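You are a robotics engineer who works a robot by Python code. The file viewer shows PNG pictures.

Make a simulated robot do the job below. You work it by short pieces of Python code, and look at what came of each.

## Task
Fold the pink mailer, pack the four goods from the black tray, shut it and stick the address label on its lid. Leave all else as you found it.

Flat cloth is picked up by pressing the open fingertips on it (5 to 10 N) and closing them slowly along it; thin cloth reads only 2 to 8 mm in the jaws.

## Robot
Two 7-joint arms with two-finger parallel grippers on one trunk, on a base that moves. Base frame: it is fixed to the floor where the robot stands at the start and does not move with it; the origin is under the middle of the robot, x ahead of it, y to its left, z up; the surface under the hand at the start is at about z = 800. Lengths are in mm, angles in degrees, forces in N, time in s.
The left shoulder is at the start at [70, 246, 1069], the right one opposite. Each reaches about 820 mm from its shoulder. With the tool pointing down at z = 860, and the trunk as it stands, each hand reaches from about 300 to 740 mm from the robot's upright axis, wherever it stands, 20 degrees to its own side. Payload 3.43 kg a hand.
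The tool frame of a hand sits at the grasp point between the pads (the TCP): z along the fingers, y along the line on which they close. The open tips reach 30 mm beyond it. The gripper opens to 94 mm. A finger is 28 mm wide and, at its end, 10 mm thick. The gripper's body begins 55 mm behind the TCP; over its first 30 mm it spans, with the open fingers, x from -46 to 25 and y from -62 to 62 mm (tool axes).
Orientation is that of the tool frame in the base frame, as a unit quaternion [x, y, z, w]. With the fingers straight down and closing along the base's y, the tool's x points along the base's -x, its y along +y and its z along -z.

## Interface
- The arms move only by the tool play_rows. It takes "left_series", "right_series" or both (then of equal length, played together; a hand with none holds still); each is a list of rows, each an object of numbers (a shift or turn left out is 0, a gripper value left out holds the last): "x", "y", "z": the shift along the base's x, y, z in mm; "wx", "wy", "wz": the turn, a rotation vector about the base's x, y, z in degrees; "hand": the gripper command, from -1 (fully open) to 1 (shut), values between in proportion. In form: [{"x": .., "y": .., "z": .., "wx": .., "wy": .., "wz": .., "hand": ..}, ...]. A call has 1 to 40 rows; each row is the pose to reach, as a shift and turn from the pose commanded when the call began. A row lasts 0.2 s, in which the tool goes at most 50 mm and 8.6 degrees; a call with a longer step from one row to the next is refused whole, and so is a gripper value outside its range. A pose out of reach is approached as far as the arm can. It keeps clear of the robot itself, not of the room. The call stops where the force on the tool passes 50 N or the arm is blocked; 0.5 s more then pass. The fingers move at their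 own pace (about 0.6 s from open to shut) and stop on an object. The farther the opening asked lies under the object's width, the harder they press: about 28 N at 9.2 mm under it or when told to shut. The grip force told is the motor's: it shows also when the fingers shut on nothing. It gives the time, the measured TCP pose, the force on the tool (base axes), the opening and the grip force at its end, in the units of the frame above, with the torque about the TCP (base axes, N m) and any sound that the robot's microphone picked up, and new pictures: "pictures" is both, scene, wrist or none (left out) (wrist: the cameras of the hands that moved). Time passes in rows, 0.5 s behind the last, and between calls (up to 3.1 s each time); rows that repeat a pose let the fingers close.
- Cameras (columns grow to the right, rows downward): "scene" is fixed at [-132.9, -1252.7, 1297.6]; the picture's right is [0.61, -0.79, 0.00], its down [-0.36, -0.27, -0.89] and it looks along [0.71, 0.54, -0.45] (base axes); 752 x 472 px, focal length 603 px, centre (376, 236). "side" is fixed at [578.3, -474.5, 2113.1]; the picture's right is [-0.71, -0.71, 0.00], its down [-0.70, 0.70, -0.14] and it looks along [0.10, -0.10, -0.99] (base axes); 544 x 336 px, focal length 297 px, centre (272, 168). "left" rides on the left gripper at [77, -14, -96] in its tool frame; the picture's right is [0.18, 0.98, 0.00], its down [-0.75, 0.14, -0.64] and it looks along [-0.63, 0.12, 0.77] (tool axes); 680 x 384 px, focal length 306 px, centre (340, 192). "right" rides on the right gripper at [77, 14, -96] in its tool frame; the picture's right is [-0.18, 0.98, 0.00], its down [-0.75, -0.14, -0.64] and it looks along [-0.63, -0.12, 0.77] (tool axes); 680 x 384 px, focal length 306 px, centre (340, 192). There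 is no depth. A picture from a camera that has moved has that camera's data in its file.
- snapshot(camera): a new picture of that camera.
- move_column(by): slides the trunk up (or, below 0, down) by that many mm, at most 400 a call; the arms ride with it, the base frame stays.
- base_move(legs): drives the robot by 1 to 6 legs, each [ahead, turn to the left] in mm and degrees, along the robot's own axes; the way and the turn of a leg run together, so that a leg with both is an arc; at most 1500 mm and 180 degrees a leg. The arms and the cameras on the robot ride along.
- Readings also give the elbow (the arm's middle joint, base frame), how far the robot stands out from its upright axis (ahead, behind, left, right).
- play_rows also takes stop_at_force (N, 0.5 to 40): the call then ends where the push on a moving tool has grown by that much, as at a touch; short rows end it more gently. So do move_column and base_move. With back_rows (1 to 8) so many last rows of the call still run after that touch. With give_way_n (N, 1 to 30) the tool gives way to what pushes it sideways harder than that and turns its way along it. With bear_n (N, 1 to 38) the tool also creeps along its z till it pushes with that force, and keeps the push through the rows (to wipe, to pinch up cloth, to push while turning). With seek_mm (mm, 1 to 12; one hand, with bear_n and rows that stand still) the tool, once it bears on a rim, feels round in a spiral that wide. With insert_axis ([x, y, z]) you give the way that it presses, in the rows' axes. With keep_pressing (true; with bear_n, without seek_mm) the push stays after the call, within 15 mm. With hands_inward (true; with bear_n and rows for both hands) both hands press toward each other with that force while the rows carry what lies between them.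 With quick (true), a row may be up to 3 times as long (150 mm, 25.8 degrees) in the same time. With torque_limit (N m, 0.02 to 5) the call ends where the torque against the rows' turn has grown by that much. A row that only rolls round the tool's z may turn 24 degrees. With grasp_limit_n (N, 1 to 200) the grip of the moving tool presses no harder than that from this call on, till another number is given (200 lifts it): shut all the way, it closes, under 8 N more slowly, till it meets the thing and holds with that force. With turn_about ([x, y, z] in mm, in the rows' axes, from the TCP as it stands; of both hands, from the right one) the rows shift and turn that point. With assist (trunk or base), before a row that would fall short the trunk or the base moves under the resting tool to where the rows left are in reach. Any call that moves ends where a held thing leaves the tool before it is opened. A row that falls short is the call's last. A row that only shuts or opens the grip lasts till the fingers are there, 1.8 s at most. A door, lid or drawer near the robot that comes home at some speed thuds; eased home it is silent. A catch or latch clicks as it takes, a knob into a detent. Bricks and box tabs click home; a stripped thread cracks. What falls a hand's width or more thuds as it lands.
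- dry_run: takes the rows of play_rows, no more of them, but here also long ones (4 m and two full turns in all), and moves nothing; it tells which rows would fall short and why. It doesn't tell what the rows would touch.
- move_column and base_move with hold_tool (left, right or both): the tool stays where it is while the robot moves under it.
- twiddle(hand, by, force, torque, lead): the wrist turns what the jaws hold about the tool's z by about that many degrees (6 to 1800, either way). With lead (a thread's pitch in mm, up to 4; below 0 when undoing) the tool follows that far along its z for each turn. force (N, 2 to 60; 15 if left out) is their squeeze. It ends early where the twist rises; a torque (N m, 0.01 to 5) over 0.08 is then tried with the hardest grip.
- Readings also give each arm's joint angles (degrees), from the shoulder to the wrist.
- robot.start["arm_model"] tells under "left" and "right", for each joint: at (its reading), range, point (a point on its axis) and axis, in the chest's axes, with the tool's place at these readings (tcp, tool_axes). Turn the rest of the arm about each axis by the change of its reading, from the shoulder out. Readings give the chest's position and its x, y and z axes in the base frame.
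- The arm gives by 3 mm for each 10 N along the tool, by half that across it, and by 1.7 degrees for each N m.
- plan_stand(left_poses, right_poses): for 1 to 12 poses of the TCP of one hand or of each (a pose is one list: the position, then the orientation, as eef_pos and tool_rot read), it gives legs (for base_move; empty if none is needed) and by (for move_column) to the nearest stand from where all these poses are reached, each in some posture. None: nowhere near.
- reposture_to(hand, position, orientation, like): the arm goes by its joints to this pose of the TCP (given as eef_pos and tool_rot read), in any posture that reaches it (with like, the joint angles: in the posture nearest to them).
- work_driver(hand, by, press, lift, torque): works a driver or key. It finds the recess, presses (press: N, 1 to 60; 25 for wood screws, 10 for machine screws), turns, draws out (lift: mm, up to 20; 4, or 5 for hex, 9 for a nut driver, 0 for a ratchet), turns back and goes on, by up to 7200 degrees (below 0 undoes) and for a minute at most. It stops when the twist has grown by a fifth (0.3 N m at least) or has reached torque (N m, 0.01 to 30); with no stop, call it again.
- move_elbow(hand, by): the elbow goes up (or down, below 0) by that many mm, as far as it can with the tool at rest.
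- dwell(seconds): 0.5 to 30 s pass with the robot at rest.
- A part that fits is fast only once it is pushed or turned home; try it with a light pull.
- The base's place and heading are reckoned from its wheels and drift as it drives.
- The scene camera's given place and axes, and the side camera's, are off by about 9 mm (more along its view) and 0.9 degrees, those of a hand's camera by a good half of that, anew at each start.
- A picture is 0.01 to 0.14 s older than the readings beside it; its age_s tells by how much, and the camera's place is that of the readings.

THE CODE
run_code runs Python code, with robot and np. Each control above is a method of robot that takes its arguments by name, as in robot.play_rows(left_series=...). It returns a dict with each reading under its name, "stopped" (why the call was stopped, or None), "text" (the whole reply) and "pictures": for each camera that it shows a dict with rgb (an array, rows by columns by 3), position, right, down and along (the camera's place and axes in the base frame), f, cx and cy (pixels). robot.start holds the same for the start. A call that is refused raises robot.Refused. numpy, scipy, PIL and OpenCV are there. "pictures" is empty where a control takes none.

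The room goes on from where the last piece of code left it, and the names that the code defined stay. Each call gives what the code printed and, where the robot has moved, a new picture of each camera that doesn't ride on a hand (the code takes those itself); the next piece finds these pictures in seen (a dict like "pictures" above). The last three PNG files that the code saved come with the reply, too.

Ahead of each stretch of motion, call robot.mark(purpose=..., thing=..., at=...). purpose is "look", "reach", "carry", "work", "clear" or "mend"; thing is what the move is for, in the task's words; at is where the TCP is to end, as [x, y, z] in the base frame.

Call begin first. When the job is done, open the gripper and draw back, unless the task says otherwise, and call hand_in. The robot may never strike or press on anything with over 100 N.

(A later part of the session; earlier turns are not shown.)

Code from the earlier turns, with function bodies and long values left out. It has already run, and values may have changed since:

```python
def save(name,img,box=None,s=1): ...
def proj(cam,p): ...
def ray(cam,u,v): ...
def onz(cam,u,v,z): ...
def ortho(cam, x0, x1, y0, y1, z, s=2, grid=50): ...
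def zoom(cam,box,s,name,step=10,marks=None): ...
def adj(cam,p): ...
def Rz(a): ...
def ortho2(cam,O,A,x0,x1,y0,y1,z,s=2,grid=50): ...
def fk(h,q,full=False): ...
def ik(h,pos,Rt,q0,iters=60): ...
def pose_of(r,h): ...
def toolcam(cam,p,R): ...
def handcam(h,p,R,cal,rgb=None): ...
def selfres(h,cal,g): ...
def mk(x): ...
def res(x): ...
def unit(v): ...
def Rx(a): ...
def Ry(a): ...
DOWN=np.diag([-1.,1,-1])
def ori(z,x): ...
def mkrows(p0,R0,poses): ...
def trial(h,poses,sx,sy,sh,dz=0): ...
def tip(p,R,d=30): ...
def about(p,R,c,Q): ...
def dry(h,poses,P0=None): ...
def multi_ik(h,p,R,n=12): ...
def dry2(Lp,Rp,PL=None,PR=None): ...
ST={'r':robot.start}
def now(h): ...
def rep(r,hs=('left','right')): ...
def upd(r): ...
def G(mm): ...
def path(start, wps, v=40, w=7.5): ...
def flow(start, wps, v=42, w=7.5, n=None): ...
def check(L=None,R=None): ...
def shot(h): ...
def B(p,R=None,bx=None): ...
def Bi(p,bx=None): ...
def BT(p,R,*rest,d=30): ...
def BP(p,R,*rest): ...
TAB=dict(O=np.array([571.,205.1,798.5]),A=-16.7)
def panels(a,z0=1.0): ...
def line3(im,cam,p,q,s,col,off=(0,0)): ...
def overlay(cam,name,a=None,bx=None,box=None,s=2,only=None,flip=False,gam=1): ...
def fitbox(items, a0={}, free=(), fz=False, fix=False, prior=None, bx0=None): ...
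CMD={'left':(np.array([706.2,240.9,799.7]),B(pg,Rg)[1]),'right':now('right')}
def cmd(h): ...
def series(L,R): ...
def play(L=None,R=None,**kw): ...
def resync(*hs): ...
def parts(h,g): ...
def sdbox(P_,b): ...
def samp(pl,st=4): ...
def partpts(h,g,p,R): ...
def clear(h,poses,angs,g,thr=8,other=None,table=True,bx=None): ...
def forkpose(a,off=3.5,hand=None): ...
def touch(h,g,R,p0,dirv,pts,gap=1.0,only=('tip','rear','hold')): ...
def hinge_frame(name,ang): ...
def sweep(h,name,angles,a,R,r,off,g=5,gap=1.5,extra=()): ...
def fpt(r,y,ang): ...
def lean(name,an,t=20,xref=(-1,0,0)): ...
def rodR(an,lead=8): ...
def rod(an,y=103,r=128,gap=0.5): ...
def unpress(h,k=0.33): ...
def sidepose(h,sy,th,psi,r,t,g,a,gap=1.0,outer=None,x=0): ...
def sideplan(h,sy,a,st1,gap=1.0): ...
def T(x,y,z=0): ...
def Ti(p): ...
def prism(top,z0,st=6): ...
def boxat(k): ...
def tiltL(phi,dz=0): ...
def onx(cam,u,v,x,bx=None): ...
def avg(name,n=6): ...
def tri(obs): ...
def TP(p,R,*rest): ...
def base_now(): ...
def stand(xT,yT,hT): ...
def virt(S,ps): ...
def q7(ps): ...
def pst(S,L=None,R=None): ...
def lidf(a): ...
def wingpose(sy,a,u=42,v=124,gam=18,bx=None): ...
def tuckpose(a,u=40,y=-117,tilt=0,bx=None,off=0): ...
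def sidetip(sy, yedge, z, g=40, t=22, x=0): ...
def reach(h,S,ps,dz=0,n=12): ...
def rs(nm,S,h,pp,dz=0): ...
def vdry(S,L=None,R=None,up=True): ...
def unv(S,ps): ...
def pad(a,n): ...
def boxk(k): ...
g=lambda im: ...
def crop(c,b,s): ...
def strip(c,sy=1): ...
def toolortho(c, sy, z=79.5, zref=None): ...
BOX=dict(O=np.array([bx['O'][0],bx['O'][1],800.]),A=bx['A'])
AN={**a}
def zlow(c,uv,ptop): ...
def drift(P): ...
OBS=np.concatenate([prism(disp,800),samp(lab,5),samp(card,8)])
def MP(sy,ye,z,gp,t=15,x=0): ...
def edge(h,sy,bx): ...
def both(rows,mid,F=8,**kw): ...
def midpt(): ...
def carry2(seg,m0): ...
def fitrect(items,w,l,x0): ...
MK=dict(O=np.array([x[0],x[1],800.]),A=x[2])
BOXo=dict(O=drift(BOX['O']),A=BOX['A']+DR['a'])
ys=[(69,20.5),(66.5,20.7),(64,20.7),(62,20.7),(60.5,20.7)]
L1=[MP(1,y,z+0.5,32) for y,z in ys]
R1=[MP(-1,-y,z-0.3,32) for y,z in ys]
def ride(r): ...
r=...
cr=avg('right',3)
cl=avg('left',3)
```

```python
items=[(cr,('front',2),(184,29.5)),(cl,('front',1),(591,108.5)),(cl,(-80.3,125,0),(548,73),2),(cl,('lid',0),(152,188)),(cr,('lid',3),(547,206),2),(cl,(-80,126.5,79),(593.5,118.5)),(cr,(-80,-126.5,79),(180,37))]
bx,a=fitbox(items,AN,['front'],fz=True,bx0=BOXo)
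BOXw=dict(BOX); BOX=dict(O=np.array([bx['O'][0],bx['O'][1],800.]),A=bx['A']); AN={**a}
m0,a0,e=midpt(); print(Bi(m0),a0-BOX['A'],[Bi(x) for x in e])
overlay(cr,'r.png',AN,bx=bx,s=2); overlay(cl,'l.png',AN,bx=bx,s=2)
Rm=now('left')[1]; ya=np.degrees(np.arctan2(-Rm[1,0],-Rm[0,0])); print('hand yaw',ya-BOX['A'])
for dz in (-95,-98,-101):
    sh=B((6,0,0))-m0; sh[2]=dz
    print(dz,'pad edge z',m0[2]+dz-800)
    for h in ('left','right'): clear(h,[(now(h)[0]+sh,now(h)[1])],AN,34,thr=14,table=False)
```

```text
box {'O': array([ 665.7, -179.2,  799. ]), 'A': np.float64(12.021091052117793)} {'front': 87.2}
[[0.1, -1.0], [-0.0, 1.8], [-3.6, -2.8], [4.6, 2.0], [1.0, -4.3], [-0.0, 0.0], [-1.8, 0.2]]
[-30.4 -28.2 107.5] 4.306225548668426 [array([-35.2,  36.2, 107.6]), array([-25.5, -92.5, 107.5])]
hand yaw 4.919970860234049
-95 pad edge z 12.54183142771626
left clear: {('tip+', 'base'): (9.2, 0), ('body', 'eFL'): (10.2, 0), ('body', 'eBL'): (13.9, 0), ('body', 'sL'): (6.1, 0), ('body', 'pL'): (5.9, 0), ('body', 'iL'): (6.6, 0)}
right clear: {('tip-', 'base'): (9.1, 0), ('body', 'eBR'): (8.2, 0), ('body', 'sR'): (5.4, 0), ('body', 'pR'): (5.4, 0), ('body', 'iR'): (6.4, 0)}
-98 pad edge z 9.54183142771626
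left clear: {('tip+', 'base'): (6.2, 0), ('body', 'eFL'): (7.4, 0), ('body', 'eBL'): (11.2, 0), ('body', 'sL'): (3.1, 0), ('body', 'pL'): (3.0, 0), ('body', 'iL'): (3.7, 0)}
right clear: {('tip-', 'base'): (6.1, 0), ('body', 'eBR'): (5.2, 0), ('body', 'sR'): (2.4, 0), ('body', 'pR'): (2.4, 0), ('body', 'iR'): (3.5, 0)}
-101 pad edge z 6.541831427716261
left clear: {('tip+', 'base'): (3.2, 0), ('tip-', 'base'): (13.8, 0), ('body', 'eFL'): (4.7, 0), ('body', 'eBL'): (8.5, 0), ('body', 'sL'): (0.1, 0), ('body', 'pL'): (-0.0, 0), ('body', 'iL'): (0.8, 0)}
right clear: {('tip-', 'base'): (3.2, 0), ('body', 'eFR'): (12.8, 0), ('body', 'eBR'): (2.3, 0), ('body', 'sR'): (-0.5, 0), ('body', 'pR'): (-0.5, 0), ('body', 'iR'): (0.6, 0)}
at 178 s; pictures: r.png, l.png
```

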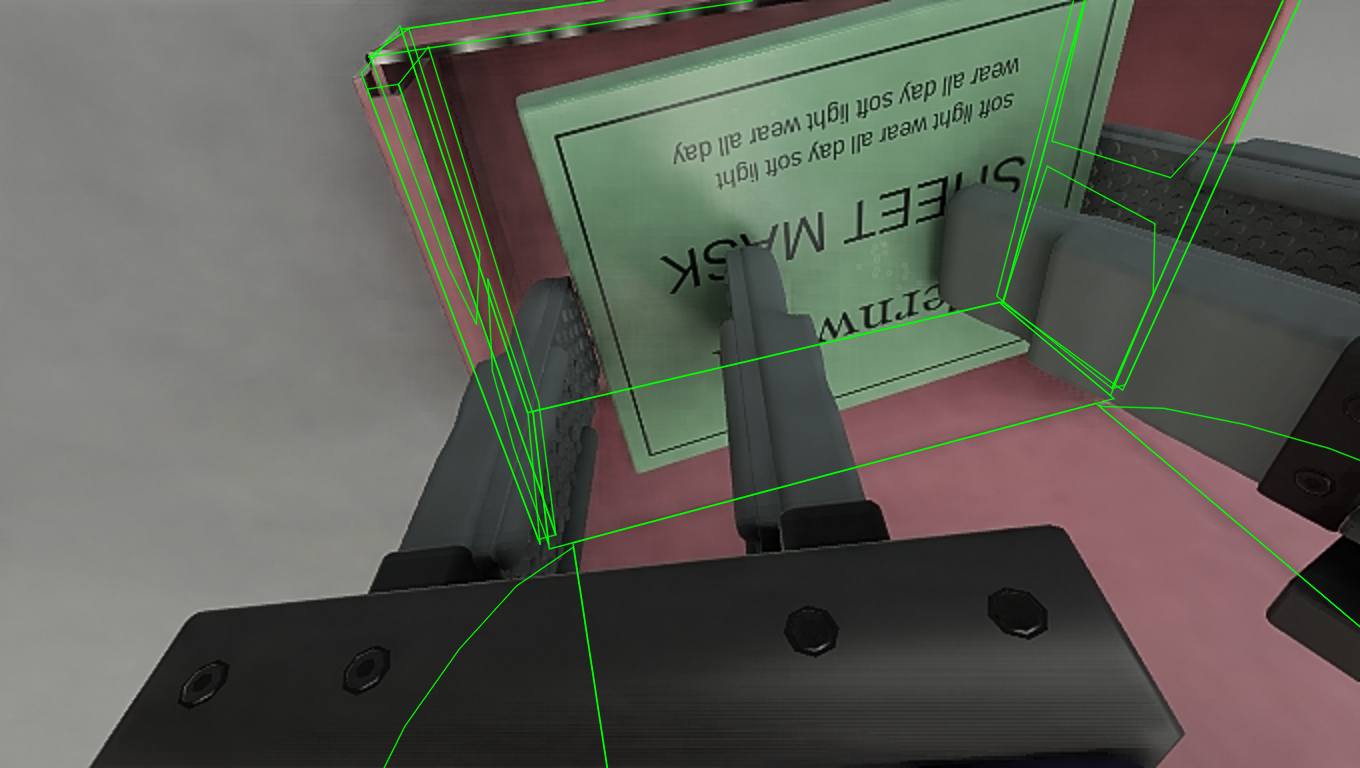

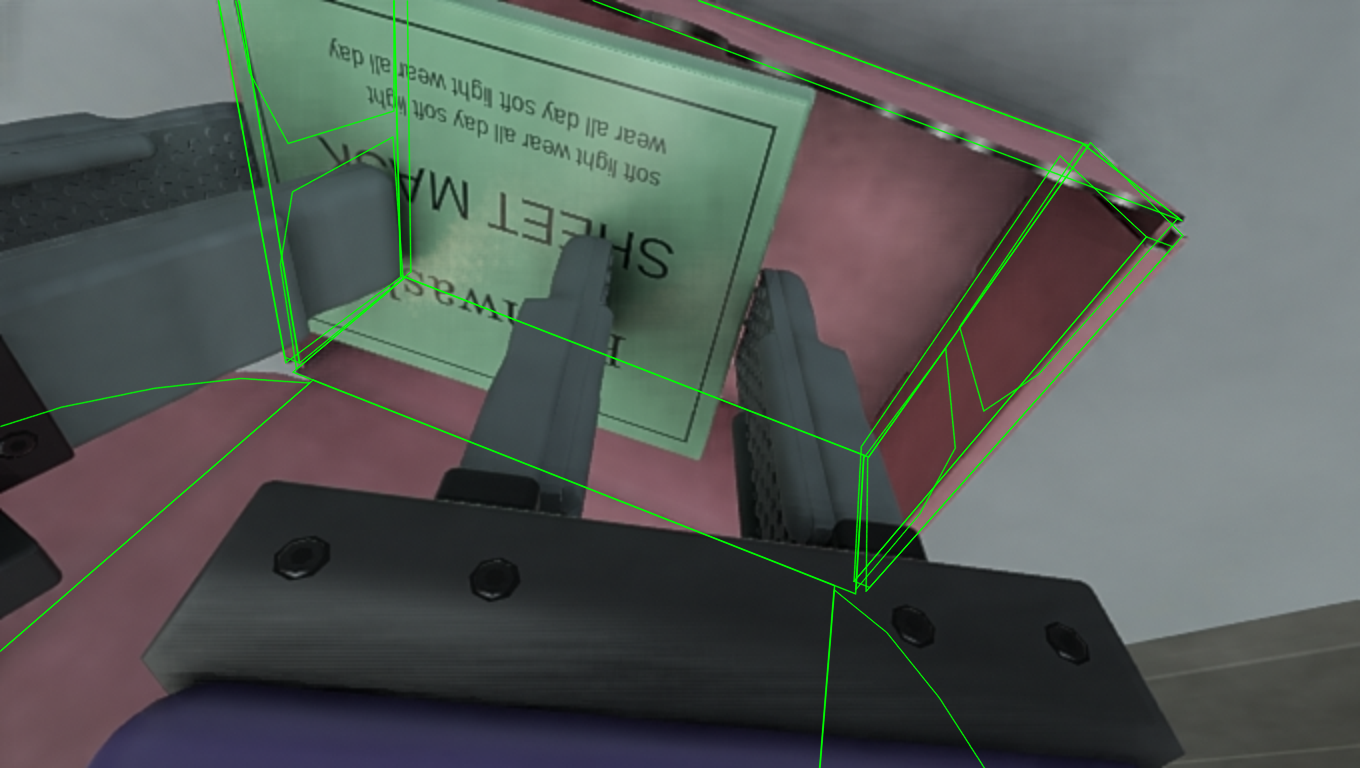

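```python
m1=B((6,0,m0[2]-800)); N=7; LL=[];RR=[]
for k in range(1,N+1):
    u=k/N; s=3*u*u-2*u**3; s=0.4*u+0.6*s; Q=Rz(-4.5*s)
    for h,a_ in (('left',LL),('right',RR)):
        p,R=about(*cmd(h),m0,Q); a_.append((p+(m1-m0)*s,R,G(32)))
if check(LL,RR):
    robot.mark(purpose='carry',thing='sheet mask',at=[float(x) for x in RR[-1][0]-[0,0,97]])
    r=play(LL,RR)
    m,a_,e=midpt(); print(Bi(m),a_-BOX['A'])
    if np.linalg.norm(r['left_force'][:2])>3 and np.abs(Bi(m)[:2]-[6,0]).max()<6:
        r=ride(robot.move_column(by=float(810.5-m[2]))); print(Bi(midpt()[0]))
cr=shot('right'); cl=shot('left')
save('l.png',np.concatenate([crop(cl,(100,0,680,300),1),crop(cr,(0,0,580,300),1)],1),s=1.3)
```

```text
dry 7 7 every row is in reach
left miss [ 0.2  1.  -3. ] [ 0.7 -0.   0.2]
right miss [-2.  -4.1 -3.5] [-0.6 -0.  -0.1]
t 180.2 stopped: None
  left p [661.2, -124.4, 941.3] F [-2.2, 8.7, -0.9] M [0.26, 0.04, -0.03] gap 33.8 4.2 q [118.4, 19.0, 43.3, 84.5, -26.1, -59.9, 52.9]
  right p [681.3, -232.7, 940.0] F [2.3, -8.4, -0.6] M [-0.26, -0.1, 0.02] gap 33.8 4.8 q [115.5, 13.3, 47.4, 80.9, -27.6, -60.6, 60.0]
  * left joints allow a turn about the tool's z of: [250.0, -160.0]
  * right joints allow a turn about the tool's z of: [150.0, -260.0]
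[  5.5  -0.5 107.4] -1.3382604745751046
t 182.2 stopped: None
  left p [658.5, -123.4, 845.7] F [-2.1, 7.5, 0.4] M [0.23, 0.1, -0.04] gap 33.9 3.9 q [118.1, 19.5, 43.9, 84.7, -27.0, -60.2, 53.6]
  right p [683.1, -231.4, 844.5] F [2.8, -8.4, -0.5] M [-0.25, -0.04, -0.01] gap 33.7 4.1 q [115.3, 13.7, 48.0, 80.9, -28.2, -61.0, 60.4]
[ 5.4  0.7 11.8]
at 182 s; pictures: scene, side, l.png
```

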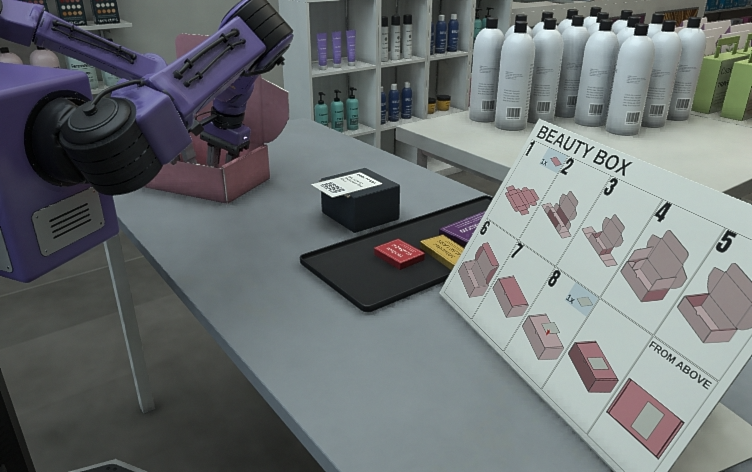

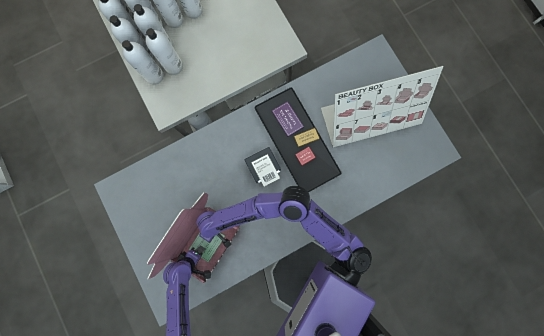

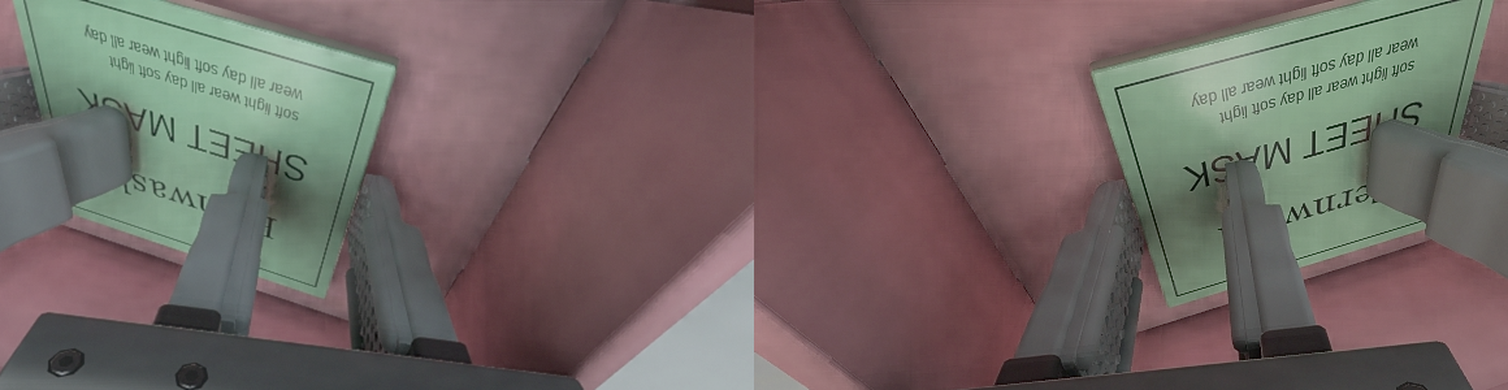

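```python
DR=dict(c=BOXw['O'],d=BOX['O']-BOXw['O'],a=BOX['A']-BOXw['A'])
AN={**AN,'wL':1,'wR':1,'lid':1}
pur=np.array([T(452.6,-862.1),T(594,-855.9),T(595.9,-937.2),T(456.7,-944)]); PU=dict(O=drift(pur.mean(0)),A=TAB['A']+2.6+DR['a']); print(PU)
ey=Rz(BOX['A'])@np.array([0,1.,0])
pl,Rl=cmd('left'); pr,Rr=cmd('right')
L0=[(pl+ey*d+[0,0,z],Rl,G(32)) for d,z in ((1,-2),(5,-2.5),(9,-1))]; R0=[(pr-ey*d+[0,0,z],Rr,G(32)) for d,z in ((1,-2),(5,-2.5),(9,-1))]
wp=wingpose(1,AN); Lpark=(wp[0]-wp[1][:,2]*62,wp[1],G(44))
Lf=flow(L0[-1],[(L0[-1][0]+ey*4+[0,0,50],Rl,G(32)),(L0[-1][0]+ey*18+[0,0,100],Rz(-6)@Rl,G(44)),(B((20,175,235)),Rz(BOX['A'])@Rx(-17)@Rz(-60)@DOWN,G(44)),(Lpark[0]+B((-25,3,8))-BOX['O'],Rz(5)@wp[1],G(44)),Lpark],v=40)
Rh=B((-8,0,115),DOWN,bx=PU)+(-1.0,)
Rf_=flow(R0[-1],[(R0[-1][0]-ey*4+[0,0,50],Rr,G(32)),(R0[-1][0]-ey*18+[0,0,100],Rr,-1.0),BP((0,-250,150),Rz(-9)@Rx(10)@DOWN,-1.0),BP((-5,-500,148),Rz(-22)@Rx(3)@DOWN,-1.0),Rh],v=46)
print(len(Lf),len(Rf_))
clear('left',Lf[1:],AN,44,thr=14,table=False); clear('right',Rf_[1:],AN,[32]*3+[94]*30,thr=22,other=drift(OBS),table=False)
check(L0+Lf,R0+Rf_)
```

```text
{'O': array([ 801., -812.,  800.]), 'A': np.float64(-14.545256845216011)}
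17 19
left clear: {}
right clear: {}
dry 20 22 every row is in reach
at 182 s; pictures: scene, side
```

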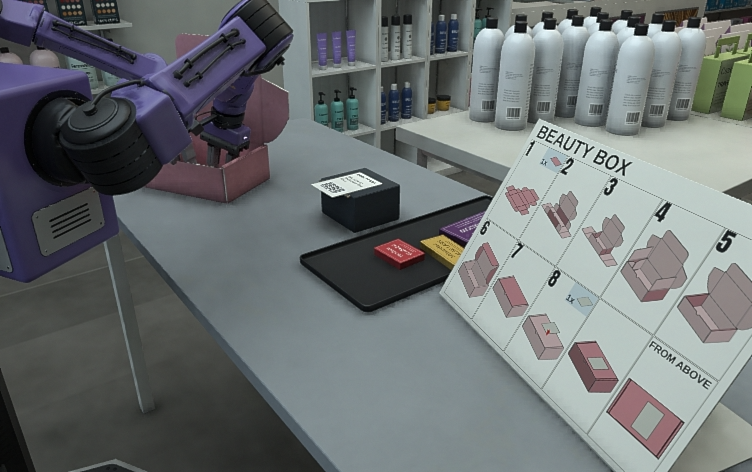

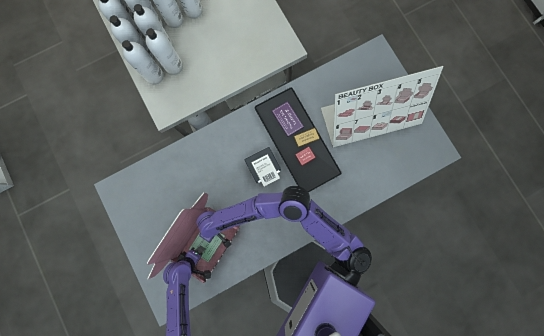

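```python
Rf_=[(p,R,(G(32) if Bi(p)[2]<140 and i<6 else -1.0)) for i,(p,R,_) in enumerate(Rf_)]
print([(round(Bi(p)[2]),round(h_,1)) for p,R,h_ in Rf_[:7]])
robot.mark(purpose='clear',thing='sheet mask',at=[float(x) for x in Rf_[4][0]])
r=play(L0+Lf[:4],R0+Rf_[:4]) if False else None
robot.mark(purpose='reach',thing='purple pack (after letting go of the sheet mask)',at=[float(x) for x in Rh[0]])
r=play(L0+Lf,R0+Rf_)
cr=avg('right',3); cl=shot('left')
save('r.png',g(cr['rgb']),s=2); overlay(cl,'l.png',AN,s=2)
save('o.png',g(ortho2(cr,PU['O'],PU['A'],-150,100,-130,130,15,s=3.5,grid=10)))
```

```text
[(71, 0.3), (101, 0.3), (138, 0.3), (146, -1.0), (148, -1.0), (149, -1.0), (150, -1.0)]
left miss [-0.7 -1.4 -2.5] [-0.2 -0.1  0.2]
right miss [-1.4 -1.7 -2.6] [ 0.4  0.1 -0. ]
t 187.3 stopped: None
  left p [718.1, 9.8, 1059.2] F [0.5, -0.1, -0.3] M [-0.01, 0.02, -0.01] gap 44.3 0.0 q [114.4, 20.5, 68.1, 38.7, -6.8, -119.6, -30.0]
  right p [791.8, -811.7, 912.4] F [0.1, 0.4, -0.9] M [-0.02, -0.01, -0.01] gap 94.0 0.1 q [124.2, 54.9, 26.8, 47.1, -23.0, -96.4, 34.8]
  * left joints allow a turn about the tool's z of: [170.0, -220.0]
  * right joints allow a turn about the tool's z of: [150.0, -220.0]
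at 187 s; pictures: scene, side, r.png, l.png, o.png
```

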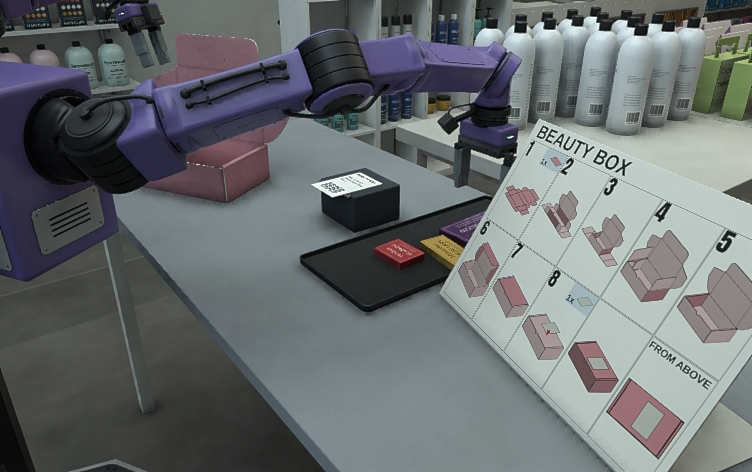

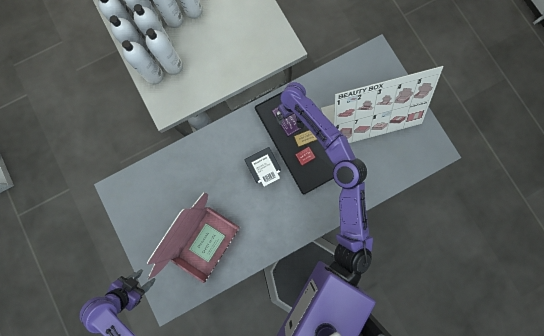

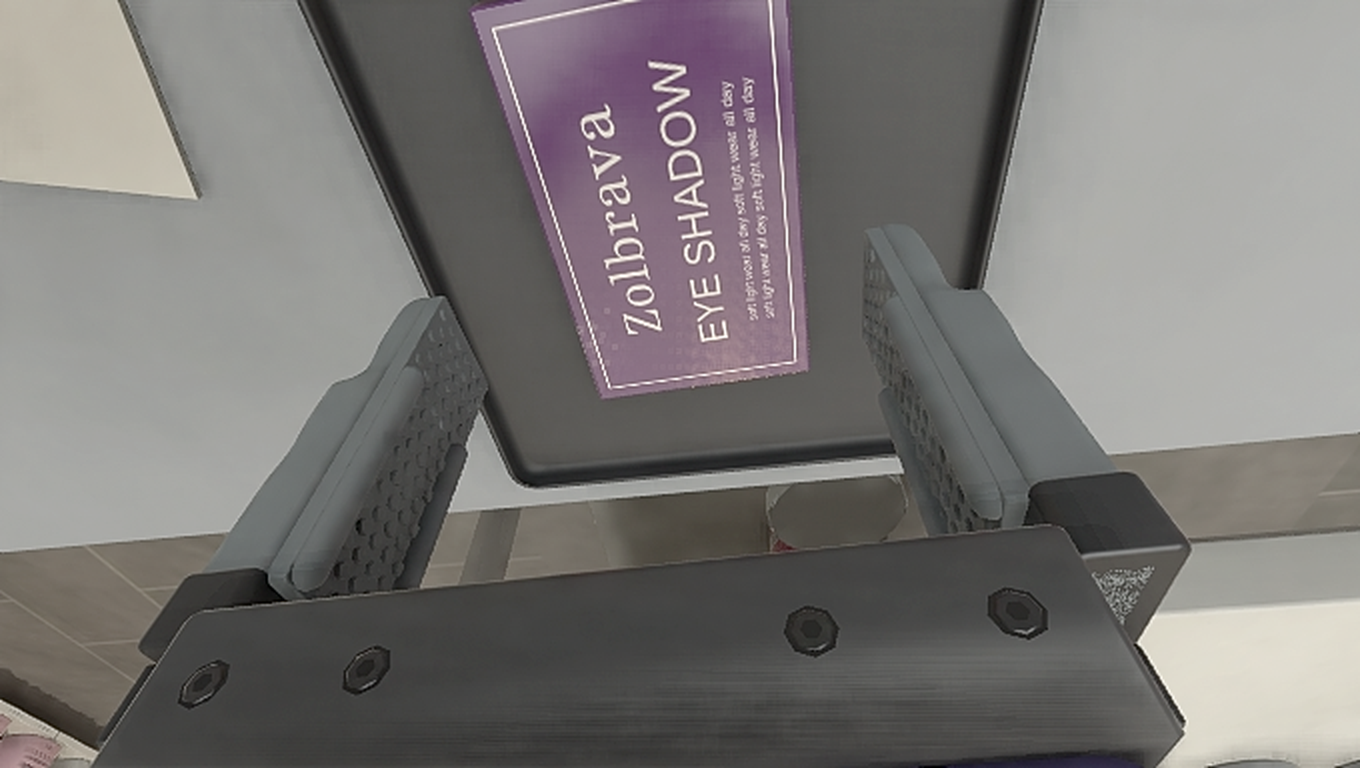

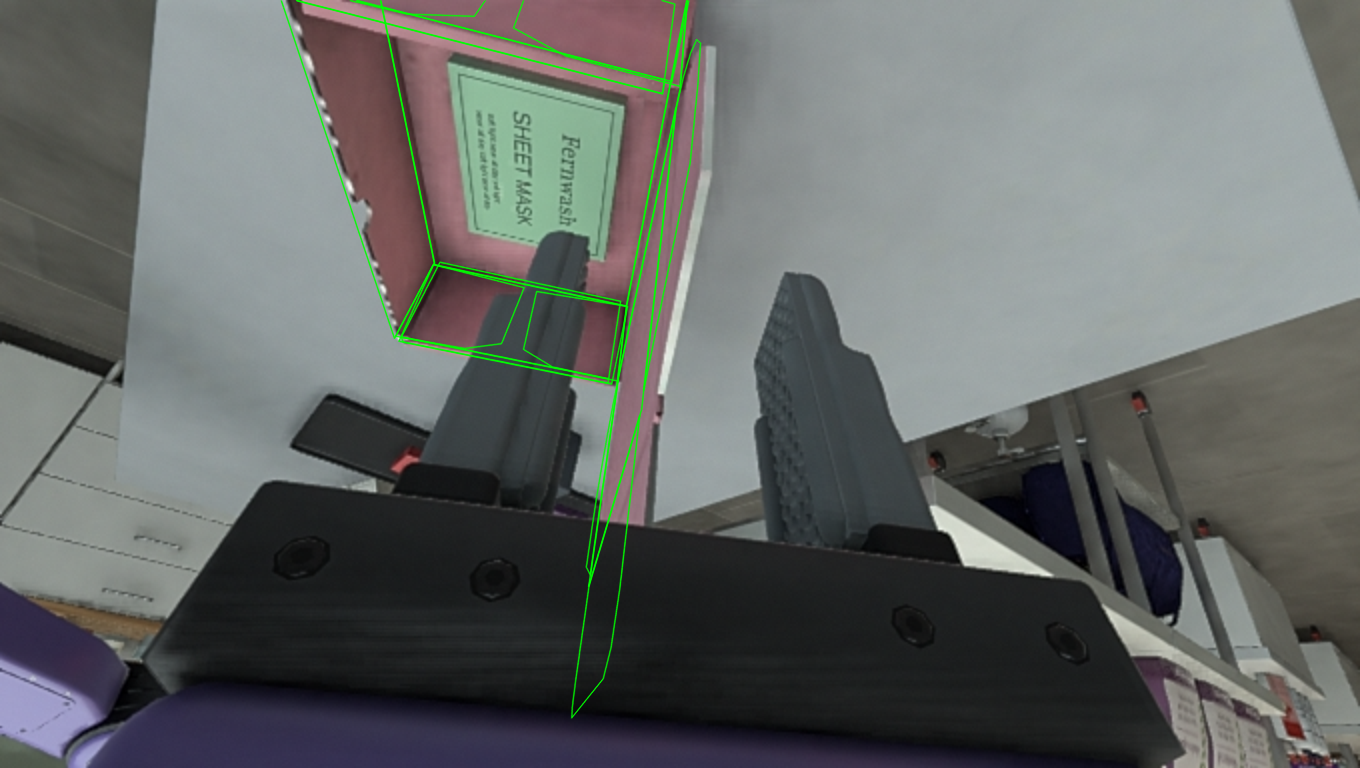

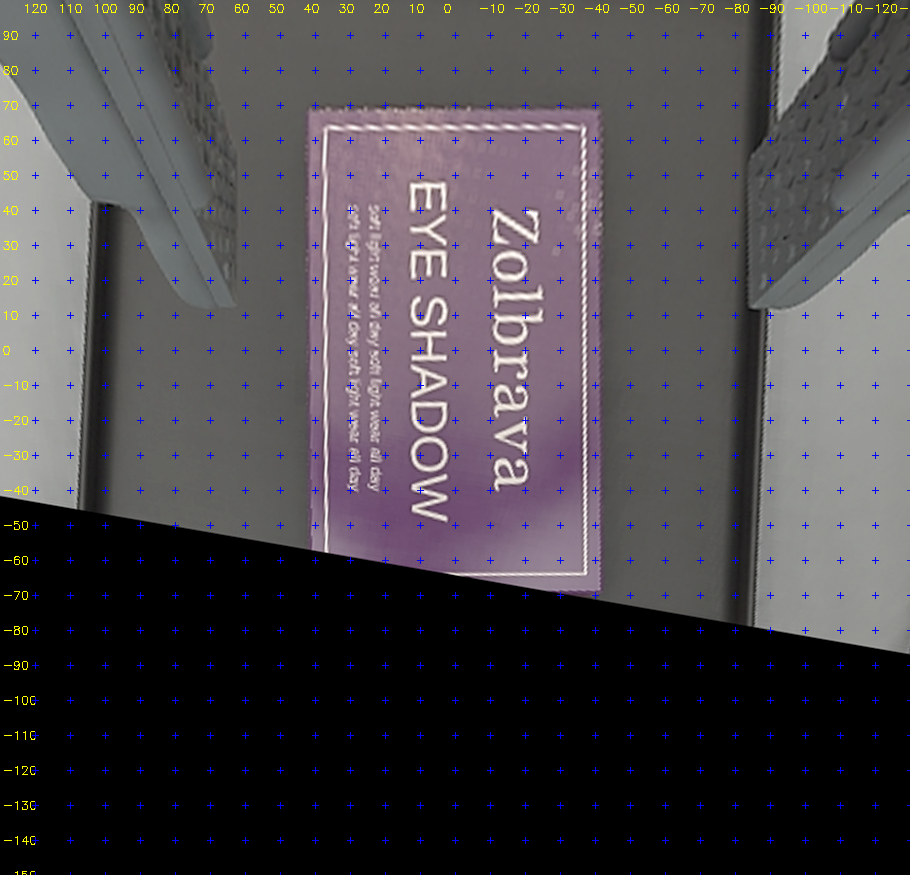

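```python
def recal(h,c):
    e=((now(h)[0]-cmd(h)[0])+(c['tool'][0]-cmd(h)[0]))/2; CMD[h]=(cmd(h)[0]+e,cmd(h)[1]); print(h,'offset',np.round(e,1))
recal('right',cr); recal('left',cl)
R1=flow(cmd('right'),[B((-4,0,65),DOWN,bx=PU)+(-1.0,),B((-3,0,38.5),DOWN,bx=PU)+(-1.0,)],v=26)
robot.mark(purpose='reach',thing='eye shadow',at=[float(x) for x in R1[-1][0]])
if check(None,R1):
    r=play(None,R1+[R1[-1][:2]+(1.0,)],grasp_limit_n=16,)
    cr=shot('right'); save('r.png',g(cr['rgb']),s=1.5)
```

```text
right offset [-1.5 -1.4 -2.8]
left offset [ 0.7 -0.9 -1.8]
dry 0 5 every row is in reach
right miss [-0.3 -0.2  0.3] [0.5 0.1 0.1]
t 189.3 stopped: None
  right p [797.8, -811.5, 838.8] F [-0.1, 0.1, 0.6] M [0.05, -0.02, -0.02] gap 84.7 14.1 q [112.2, 54.3, 30.7, 44.0, -24.3, -87.6, 29.8]
  * right joints allow a turn about the tool's z of: [160.0, -210.0]
at 189 s; pictures: scene, side, r.png
```

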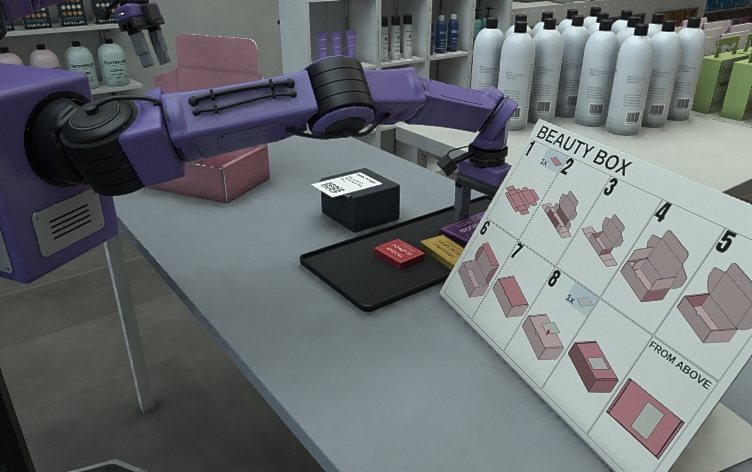

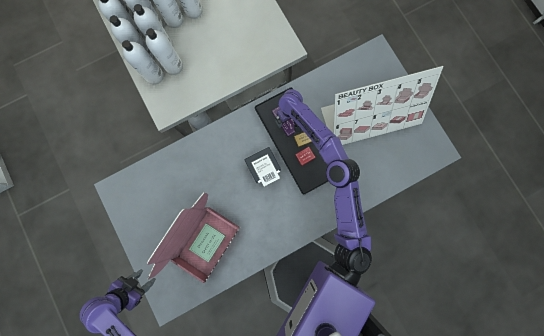

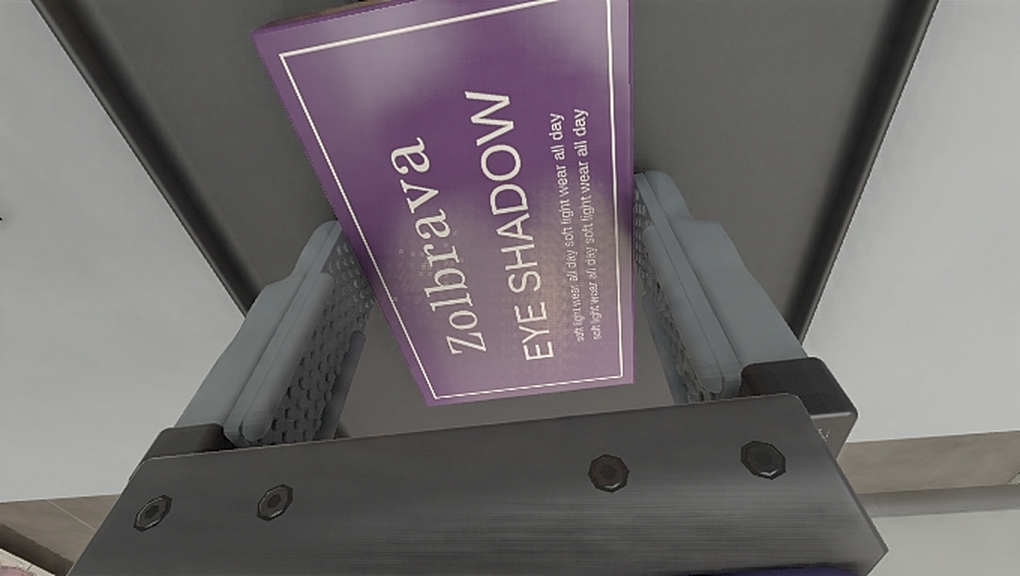

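```python
from scipy.spatial import cKDTree
def boxpts(a=None,bx=None):
    bx=bx or BOX; return np.concatenate([samp(pl) for k,pl in panels(a or AN).items() if k!='base'])@Rz(bx['A']).T+bx['O']
def heldclear(poses,lx,ly,z0,z1,cx=0):
    P=np.stack(np.meshgrid(np.linspace(cx-lx/2,cx+lx/2,15),np.linspace(-ly/2,ly/2,11),[z0,z1]),-1).reshape(-1,3)
    tr=cKDTree(np.r_[boxpts(),drift(OBS)]); d=[tr.query(P@R.T+p)[0].min() for p,R,*_ in poses]; print('held clearance',np.round(d).astype(int).tolist())
RBx=Rz(-90)@DOWN
p,R=cmd('right')
R1=flow((p,R),[(p+[0,0,45],R,1.0),(B((-25,55,142),bx=PU),Rz(-10)@R,1.0),BP((-5,-270,146),Rz(-86)@DOWN,1.0),BP((3,-60,144),RBx,1.0),BP((5,3,115),RBx,1.0),BP((5,3,60),RBx,1.0)],v=44)+[BP((5,3,51),RBx,1.0),BP((5,3,46.5),RBx,1.0)]
print(len(R1)); heldclear(R1,140,85,21,33,-3)
clear('right',R1,AN,85,thr=25,other=np.r_[drift(OBS),partpts('left',44,*now('left'))],table=False)
if check(None,R1):
    robot.mark(purpose='carry',thing='eye shadow',at=[float(x) for x in R1[-1][0]])
    r=play(None,R1)
    cr=shot('right'); cl=shot('left'); overlay(cr,'r.png',AN,s=1.5); save('l.png',g(cl['rgb']),box=(120,0,400,220),s=4)
```

```text
24
held clearance [103, 100, 79, 57, 40, 37, 37, 38, 38, 39, 39, 39, 42, 35, 34, 33, 33, 32, 36, 37, 35, 33, 33, 32]
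right clear: {('rear+', 'lid'): (21.0, 21), ('hold+', 'lid'): (20.1, 23), ('rear+', 'back'): (18.9, 23), ('body', 'lid'): (22.1, 23), ('tip+', 'back'): (23.0, 23), ('tip+', 'base'): (15.5, 23), ('tip-', 'base'): (15.5, 23), ('hold+', 'back'): (23.3, 23)}
dry 0 24 every row is in reach
right miss [-0.7  0.4  4.3] [ 0.2 -0.3 -0. ]
t 194.5 stopped: None
  right p [669.3, -174.8, 850.8] F [0.1, 1.1, 0.4] M [-0.02, 0.0, 0.01] gap 84.7 13.9 q [121.4, -13.5, 32.5, 65.7, -5.4, -69.5, 151.8]
  * right joints allow a turn about the tool's z of: [20.0, -360.0]
at 195 s; pictures: scene, side, r.png, l.png
```

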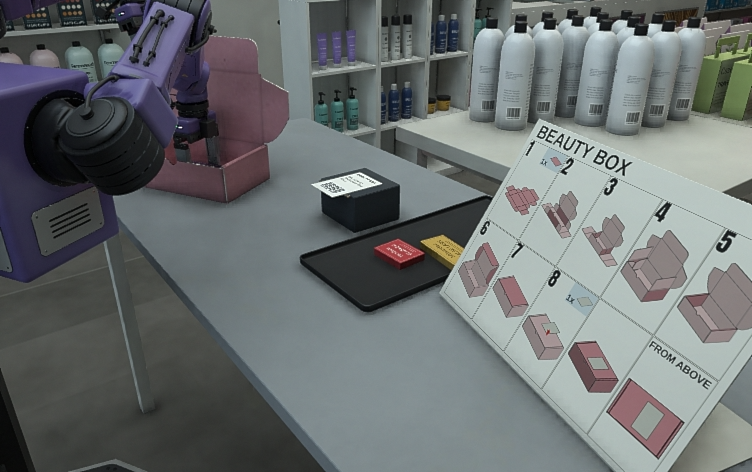

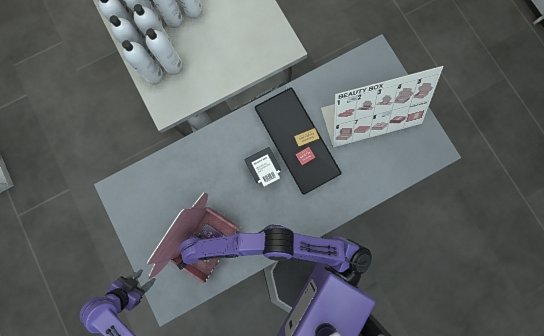

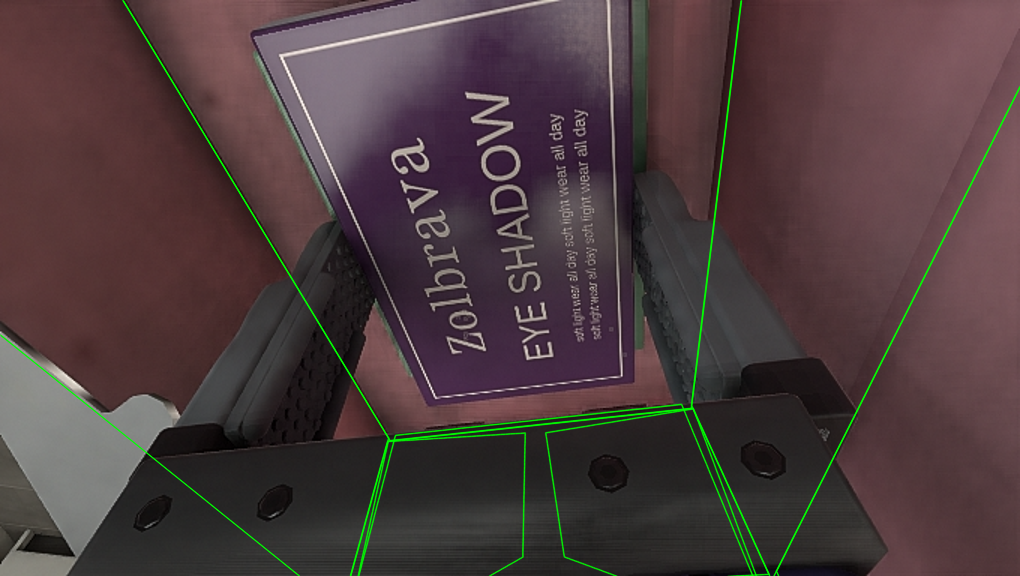

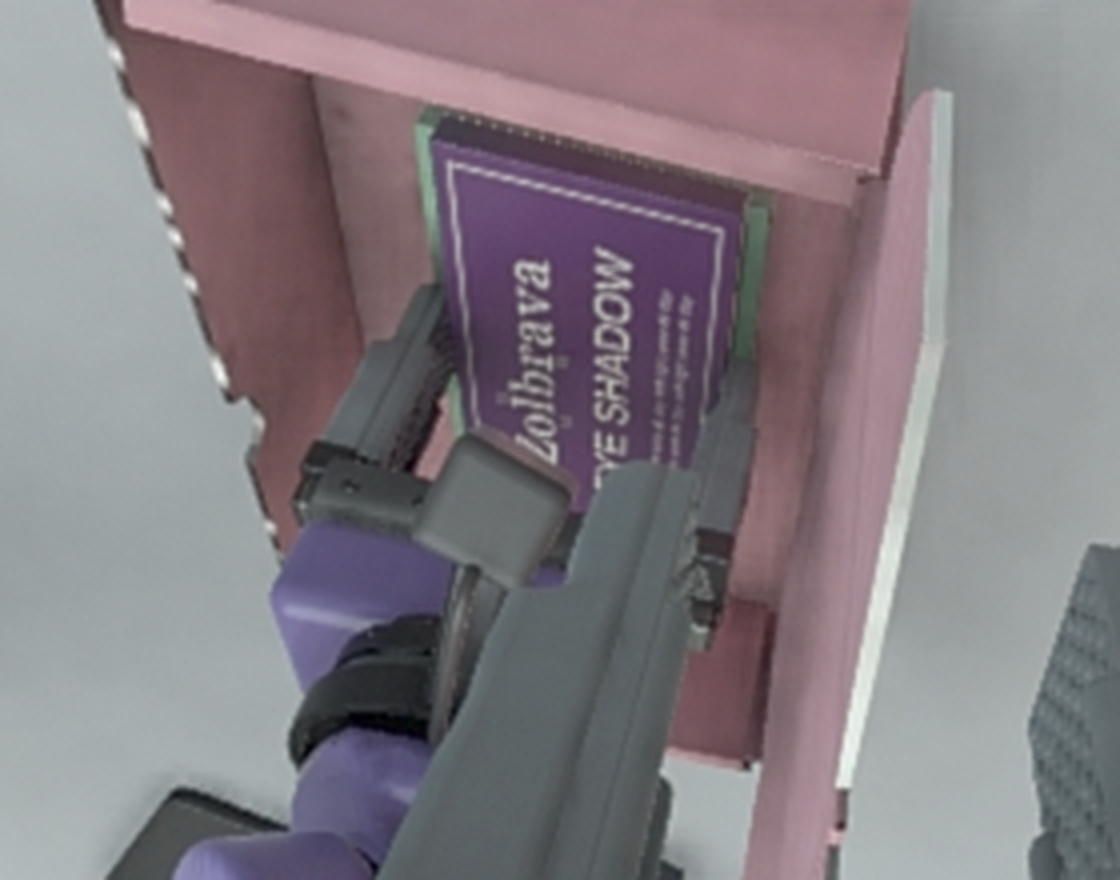

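```python
p,R=cmd('right')
r=play(None,[(p-[0,0,d],R,1.0) for d in (2.5,5,7)],stop_at_force=3)
print(Bi(now('right')[0]))
RD=dict(O=drift(T(338.2,-886.6)),A=TAB['A']+0.8+DR['a']); YE=dict(O=drift(T(408.8,-932.8)),A=TAB['A']-6.4+DR['a'])
p,R=cmd('right')
R0=[(p,R,-1.0)]
R1=flow((p,R),[(p+[0,0,45],R,-1.0),(p+[0,0,92],R,-1.0),BP((-15,-230,146),Rz(-80)@DOWN,-1.0),BP((-90,-440,140),Rz(-48)@DOWN,-1.0),B((0,0,100),DOWN,bx=RD)+(-1.0,)],v=46)
clear('right',R1,AN,94,thr=14,other=drift(OBS),table=False); print(len(R1))
if check(None,R0+R1):
    robot.mark(purpose='reach',thing='blusher (after letting go of the eye shadow)',at=[float(x) for x in R1[-1][0]])
    r=play(None,R0+R1)
    cr=avg('right',2); cl=shot('left'); save('l.png',g(cl['rgb']),box=(120,0,400,220),s=3)
    save('o.png',g(ortho2(cr,RD['O'],RD['A'],-70,130,-130,100,15,s=3.5,grid=10)))
```

```text
right miss [-0.6  0.5 11.3] [ 0.  -0.3 -0.1]
t 195.5 stopped: stopped in row 2 (right hand): the force on the tool changed by as much as was asked; the commanded pose now lies on the row's line, as far along as the tool got
  right p [669.4, -174.7, 850.8] F [-0.4, 0.2, 0.3] M [0.06, 0.04, 0.01] gap 84.7 14.3 q [121.5, -13.6, 32.3, 65.7, -5.1, -69.5, 151.7]
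  * right joints allow a turn about the tool's z of: [20.0, -360.0]
  * stopped in row 2 (right hand): the force on the tool changed by as much as was asked; the commanded pose now lies on the row's line, as far along as the tool got
[ 4.5  3.6 50.8]
right clear: {}
21
dry 0 22 every row is in reach
right miss [-0.2 -1.2 -3.9] [ 0.1 -0.  -0.1]
t 200.9 stopped: None
  right p [626.3, -745.6, 896.1] F [0.4, -0.3, 0.4] M [0.0, -0.01, 0.01] gap 94.0 0.0 q [155.7, 106.6, 39.0, 107.6, -49.1, -136.9, 88.3]
  * right joints allow a turn about the tool's z of: [90.0, -270.0]
at 201 s; pictures: scene, side, l.png, o.png
```

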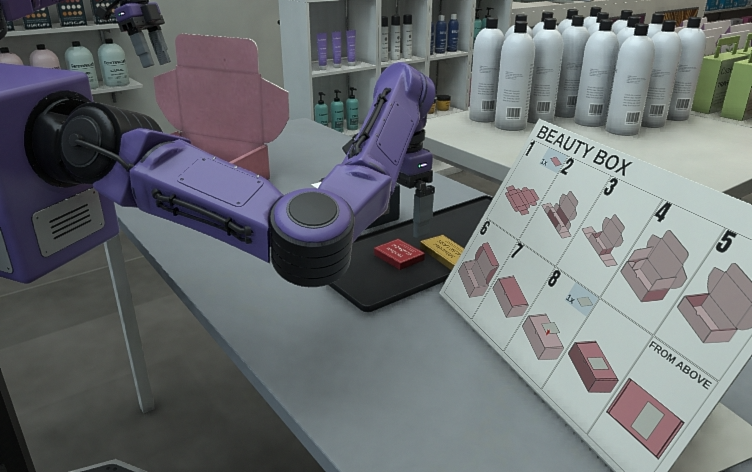

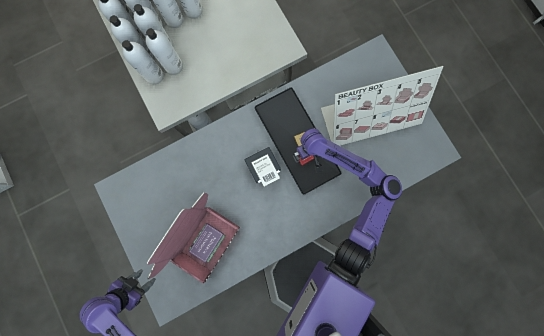

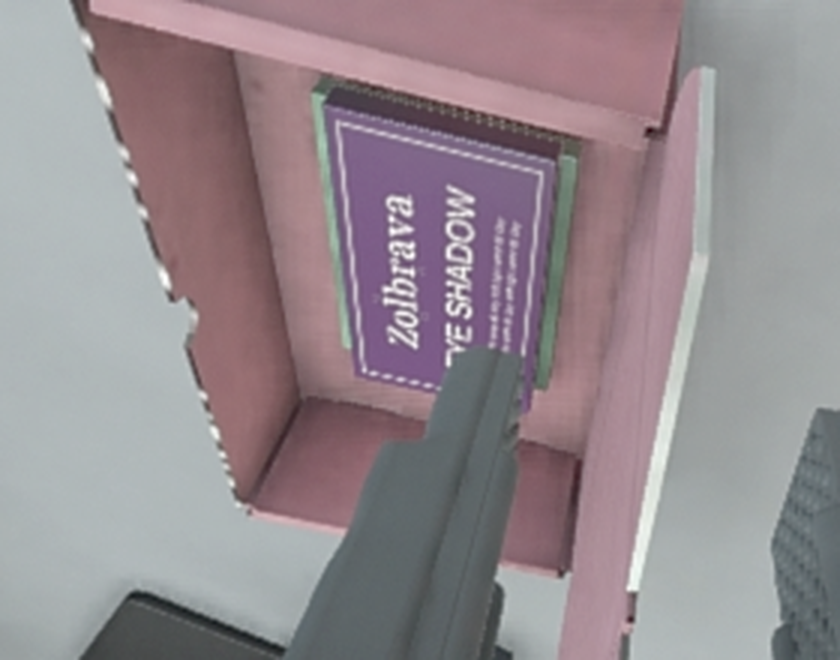

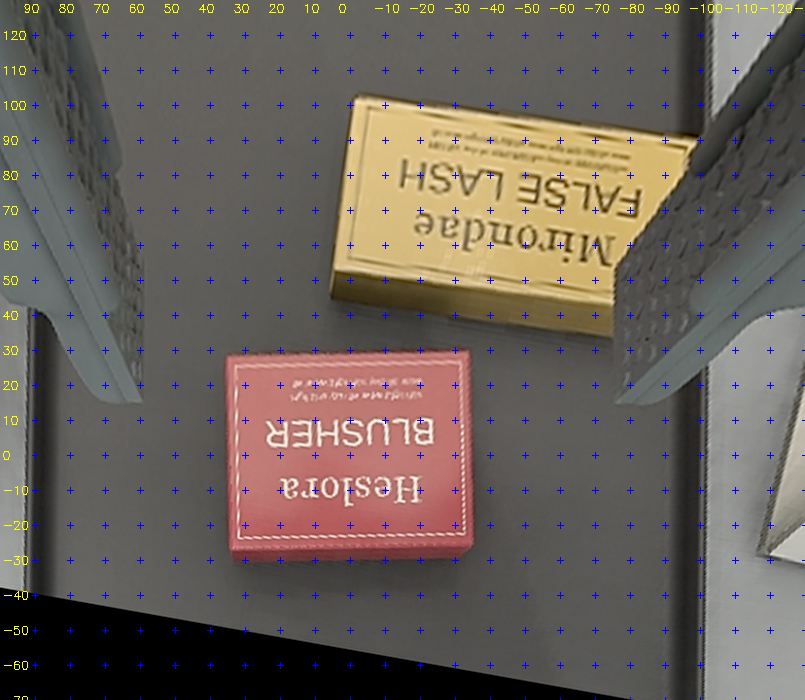

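```python
print('elbow',Ti(ST['r']['right_elbow']))
YE=dict(O=B((71.3,-49.4,0),bx=RD),A=RD['A']-7.2); RD=dict(O=B((1.8,0,0),bx=RD),A=RD['A']+1.2)
recal('right',cr)
R1=flow(cmd('right'),[B((0,0,38.5),DOWN,bx=RD)+(G(86),)],v=24)
robot.mark(purpose='reach',thing='blusher',at=[float(x) for x in R1[-1][0]])
if check(None,R1):
    r=play(None,R1+[R1[-1][:2]+(1.0,)]); print('elbow',Ti(r['right_elbow']))
    zg=now('right')[0][2]-800
    if 66<r['right_finger_gap']<75:
        p,R=cmd('right'); zp=62.5+(zg-38.8)
        R1=flow((p,R),[(p+[0,0,45],R,1.0),(B((0,40,138),bx=RD),Rz(-7)@R,1.0),BP((-30,-270,144),Rz(-76)@DOWN,1.0),BP((2,-100,142),RBx,1.0),BP((5,-53,112),RBx,1.0),BP((5,-53,zp+5),RBx,1.0)],v=44)
        print(len(R1)); heldclear(R1,58,72,21,33)
        clear('right',R1,AN,71,thr=18,other=drift(OBS),table=False)
        if check(None,R1):
            robot.mark(purpose='carry',thing='blusher',at=[float(x) for x in R1[-1][0]])
            r=play(None,R1)
            cr=shot('right'); cl=shot('left'); save('l.png',g(cl['rgb']),box=(120,0,400,220),s=3); save('r.png',g(cr['rgb']),s=1.5); print(Bi(now('right')[0]),zp)
```

```text
elbow [   53.5 -1063.2   193.9]
right offset [ 0.4 -1.  -3.7]
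dry 0 4 every row is in reach
right miss [0.3 1.1 2. ] [ 0.   0.2 -0.3]
t 203.1 stopped: None
  right p [628.6, -743.8, 840.5] F [0.7, -0.4, -0.6] M [0.0, 0.0, 0.02] gap 69.5 9.0 q [149.8, 107.3, 35.5, 107.3, -60.9, -122.0, 77.3]
  * right joints allow a turn about the tool's z of: [100.0, -260.0]
elbow [   43.1 -1067.    188. ]
18
held clearance [91, 90, 73, 54, 37, 35, 36, 36, 37, 42, 67, 51, 31, 31, 29, 33, 37, 37]
right clear: {}
dry 0 18 every row is in reach
right miss [0.6 4.  1.2] [0.1 0.2 0.3]
t 207.3 stopped: None
  right p [682.3, -226.0, 870.4] F [0.1, 0.3, -0.8] M [-0.03, -0.05, 0.01] gap 69.2 16.7 q [122.6, 0.4, 40.2, 74.8, -18.3, -72.3, 155.7]
  * right joints allow a turn about the tool's z of: [30.0, -360.0]
[  6.5 -49.3  70.4] 64.2
at 207 s; pictures: scene, side, l.png, r.png
```

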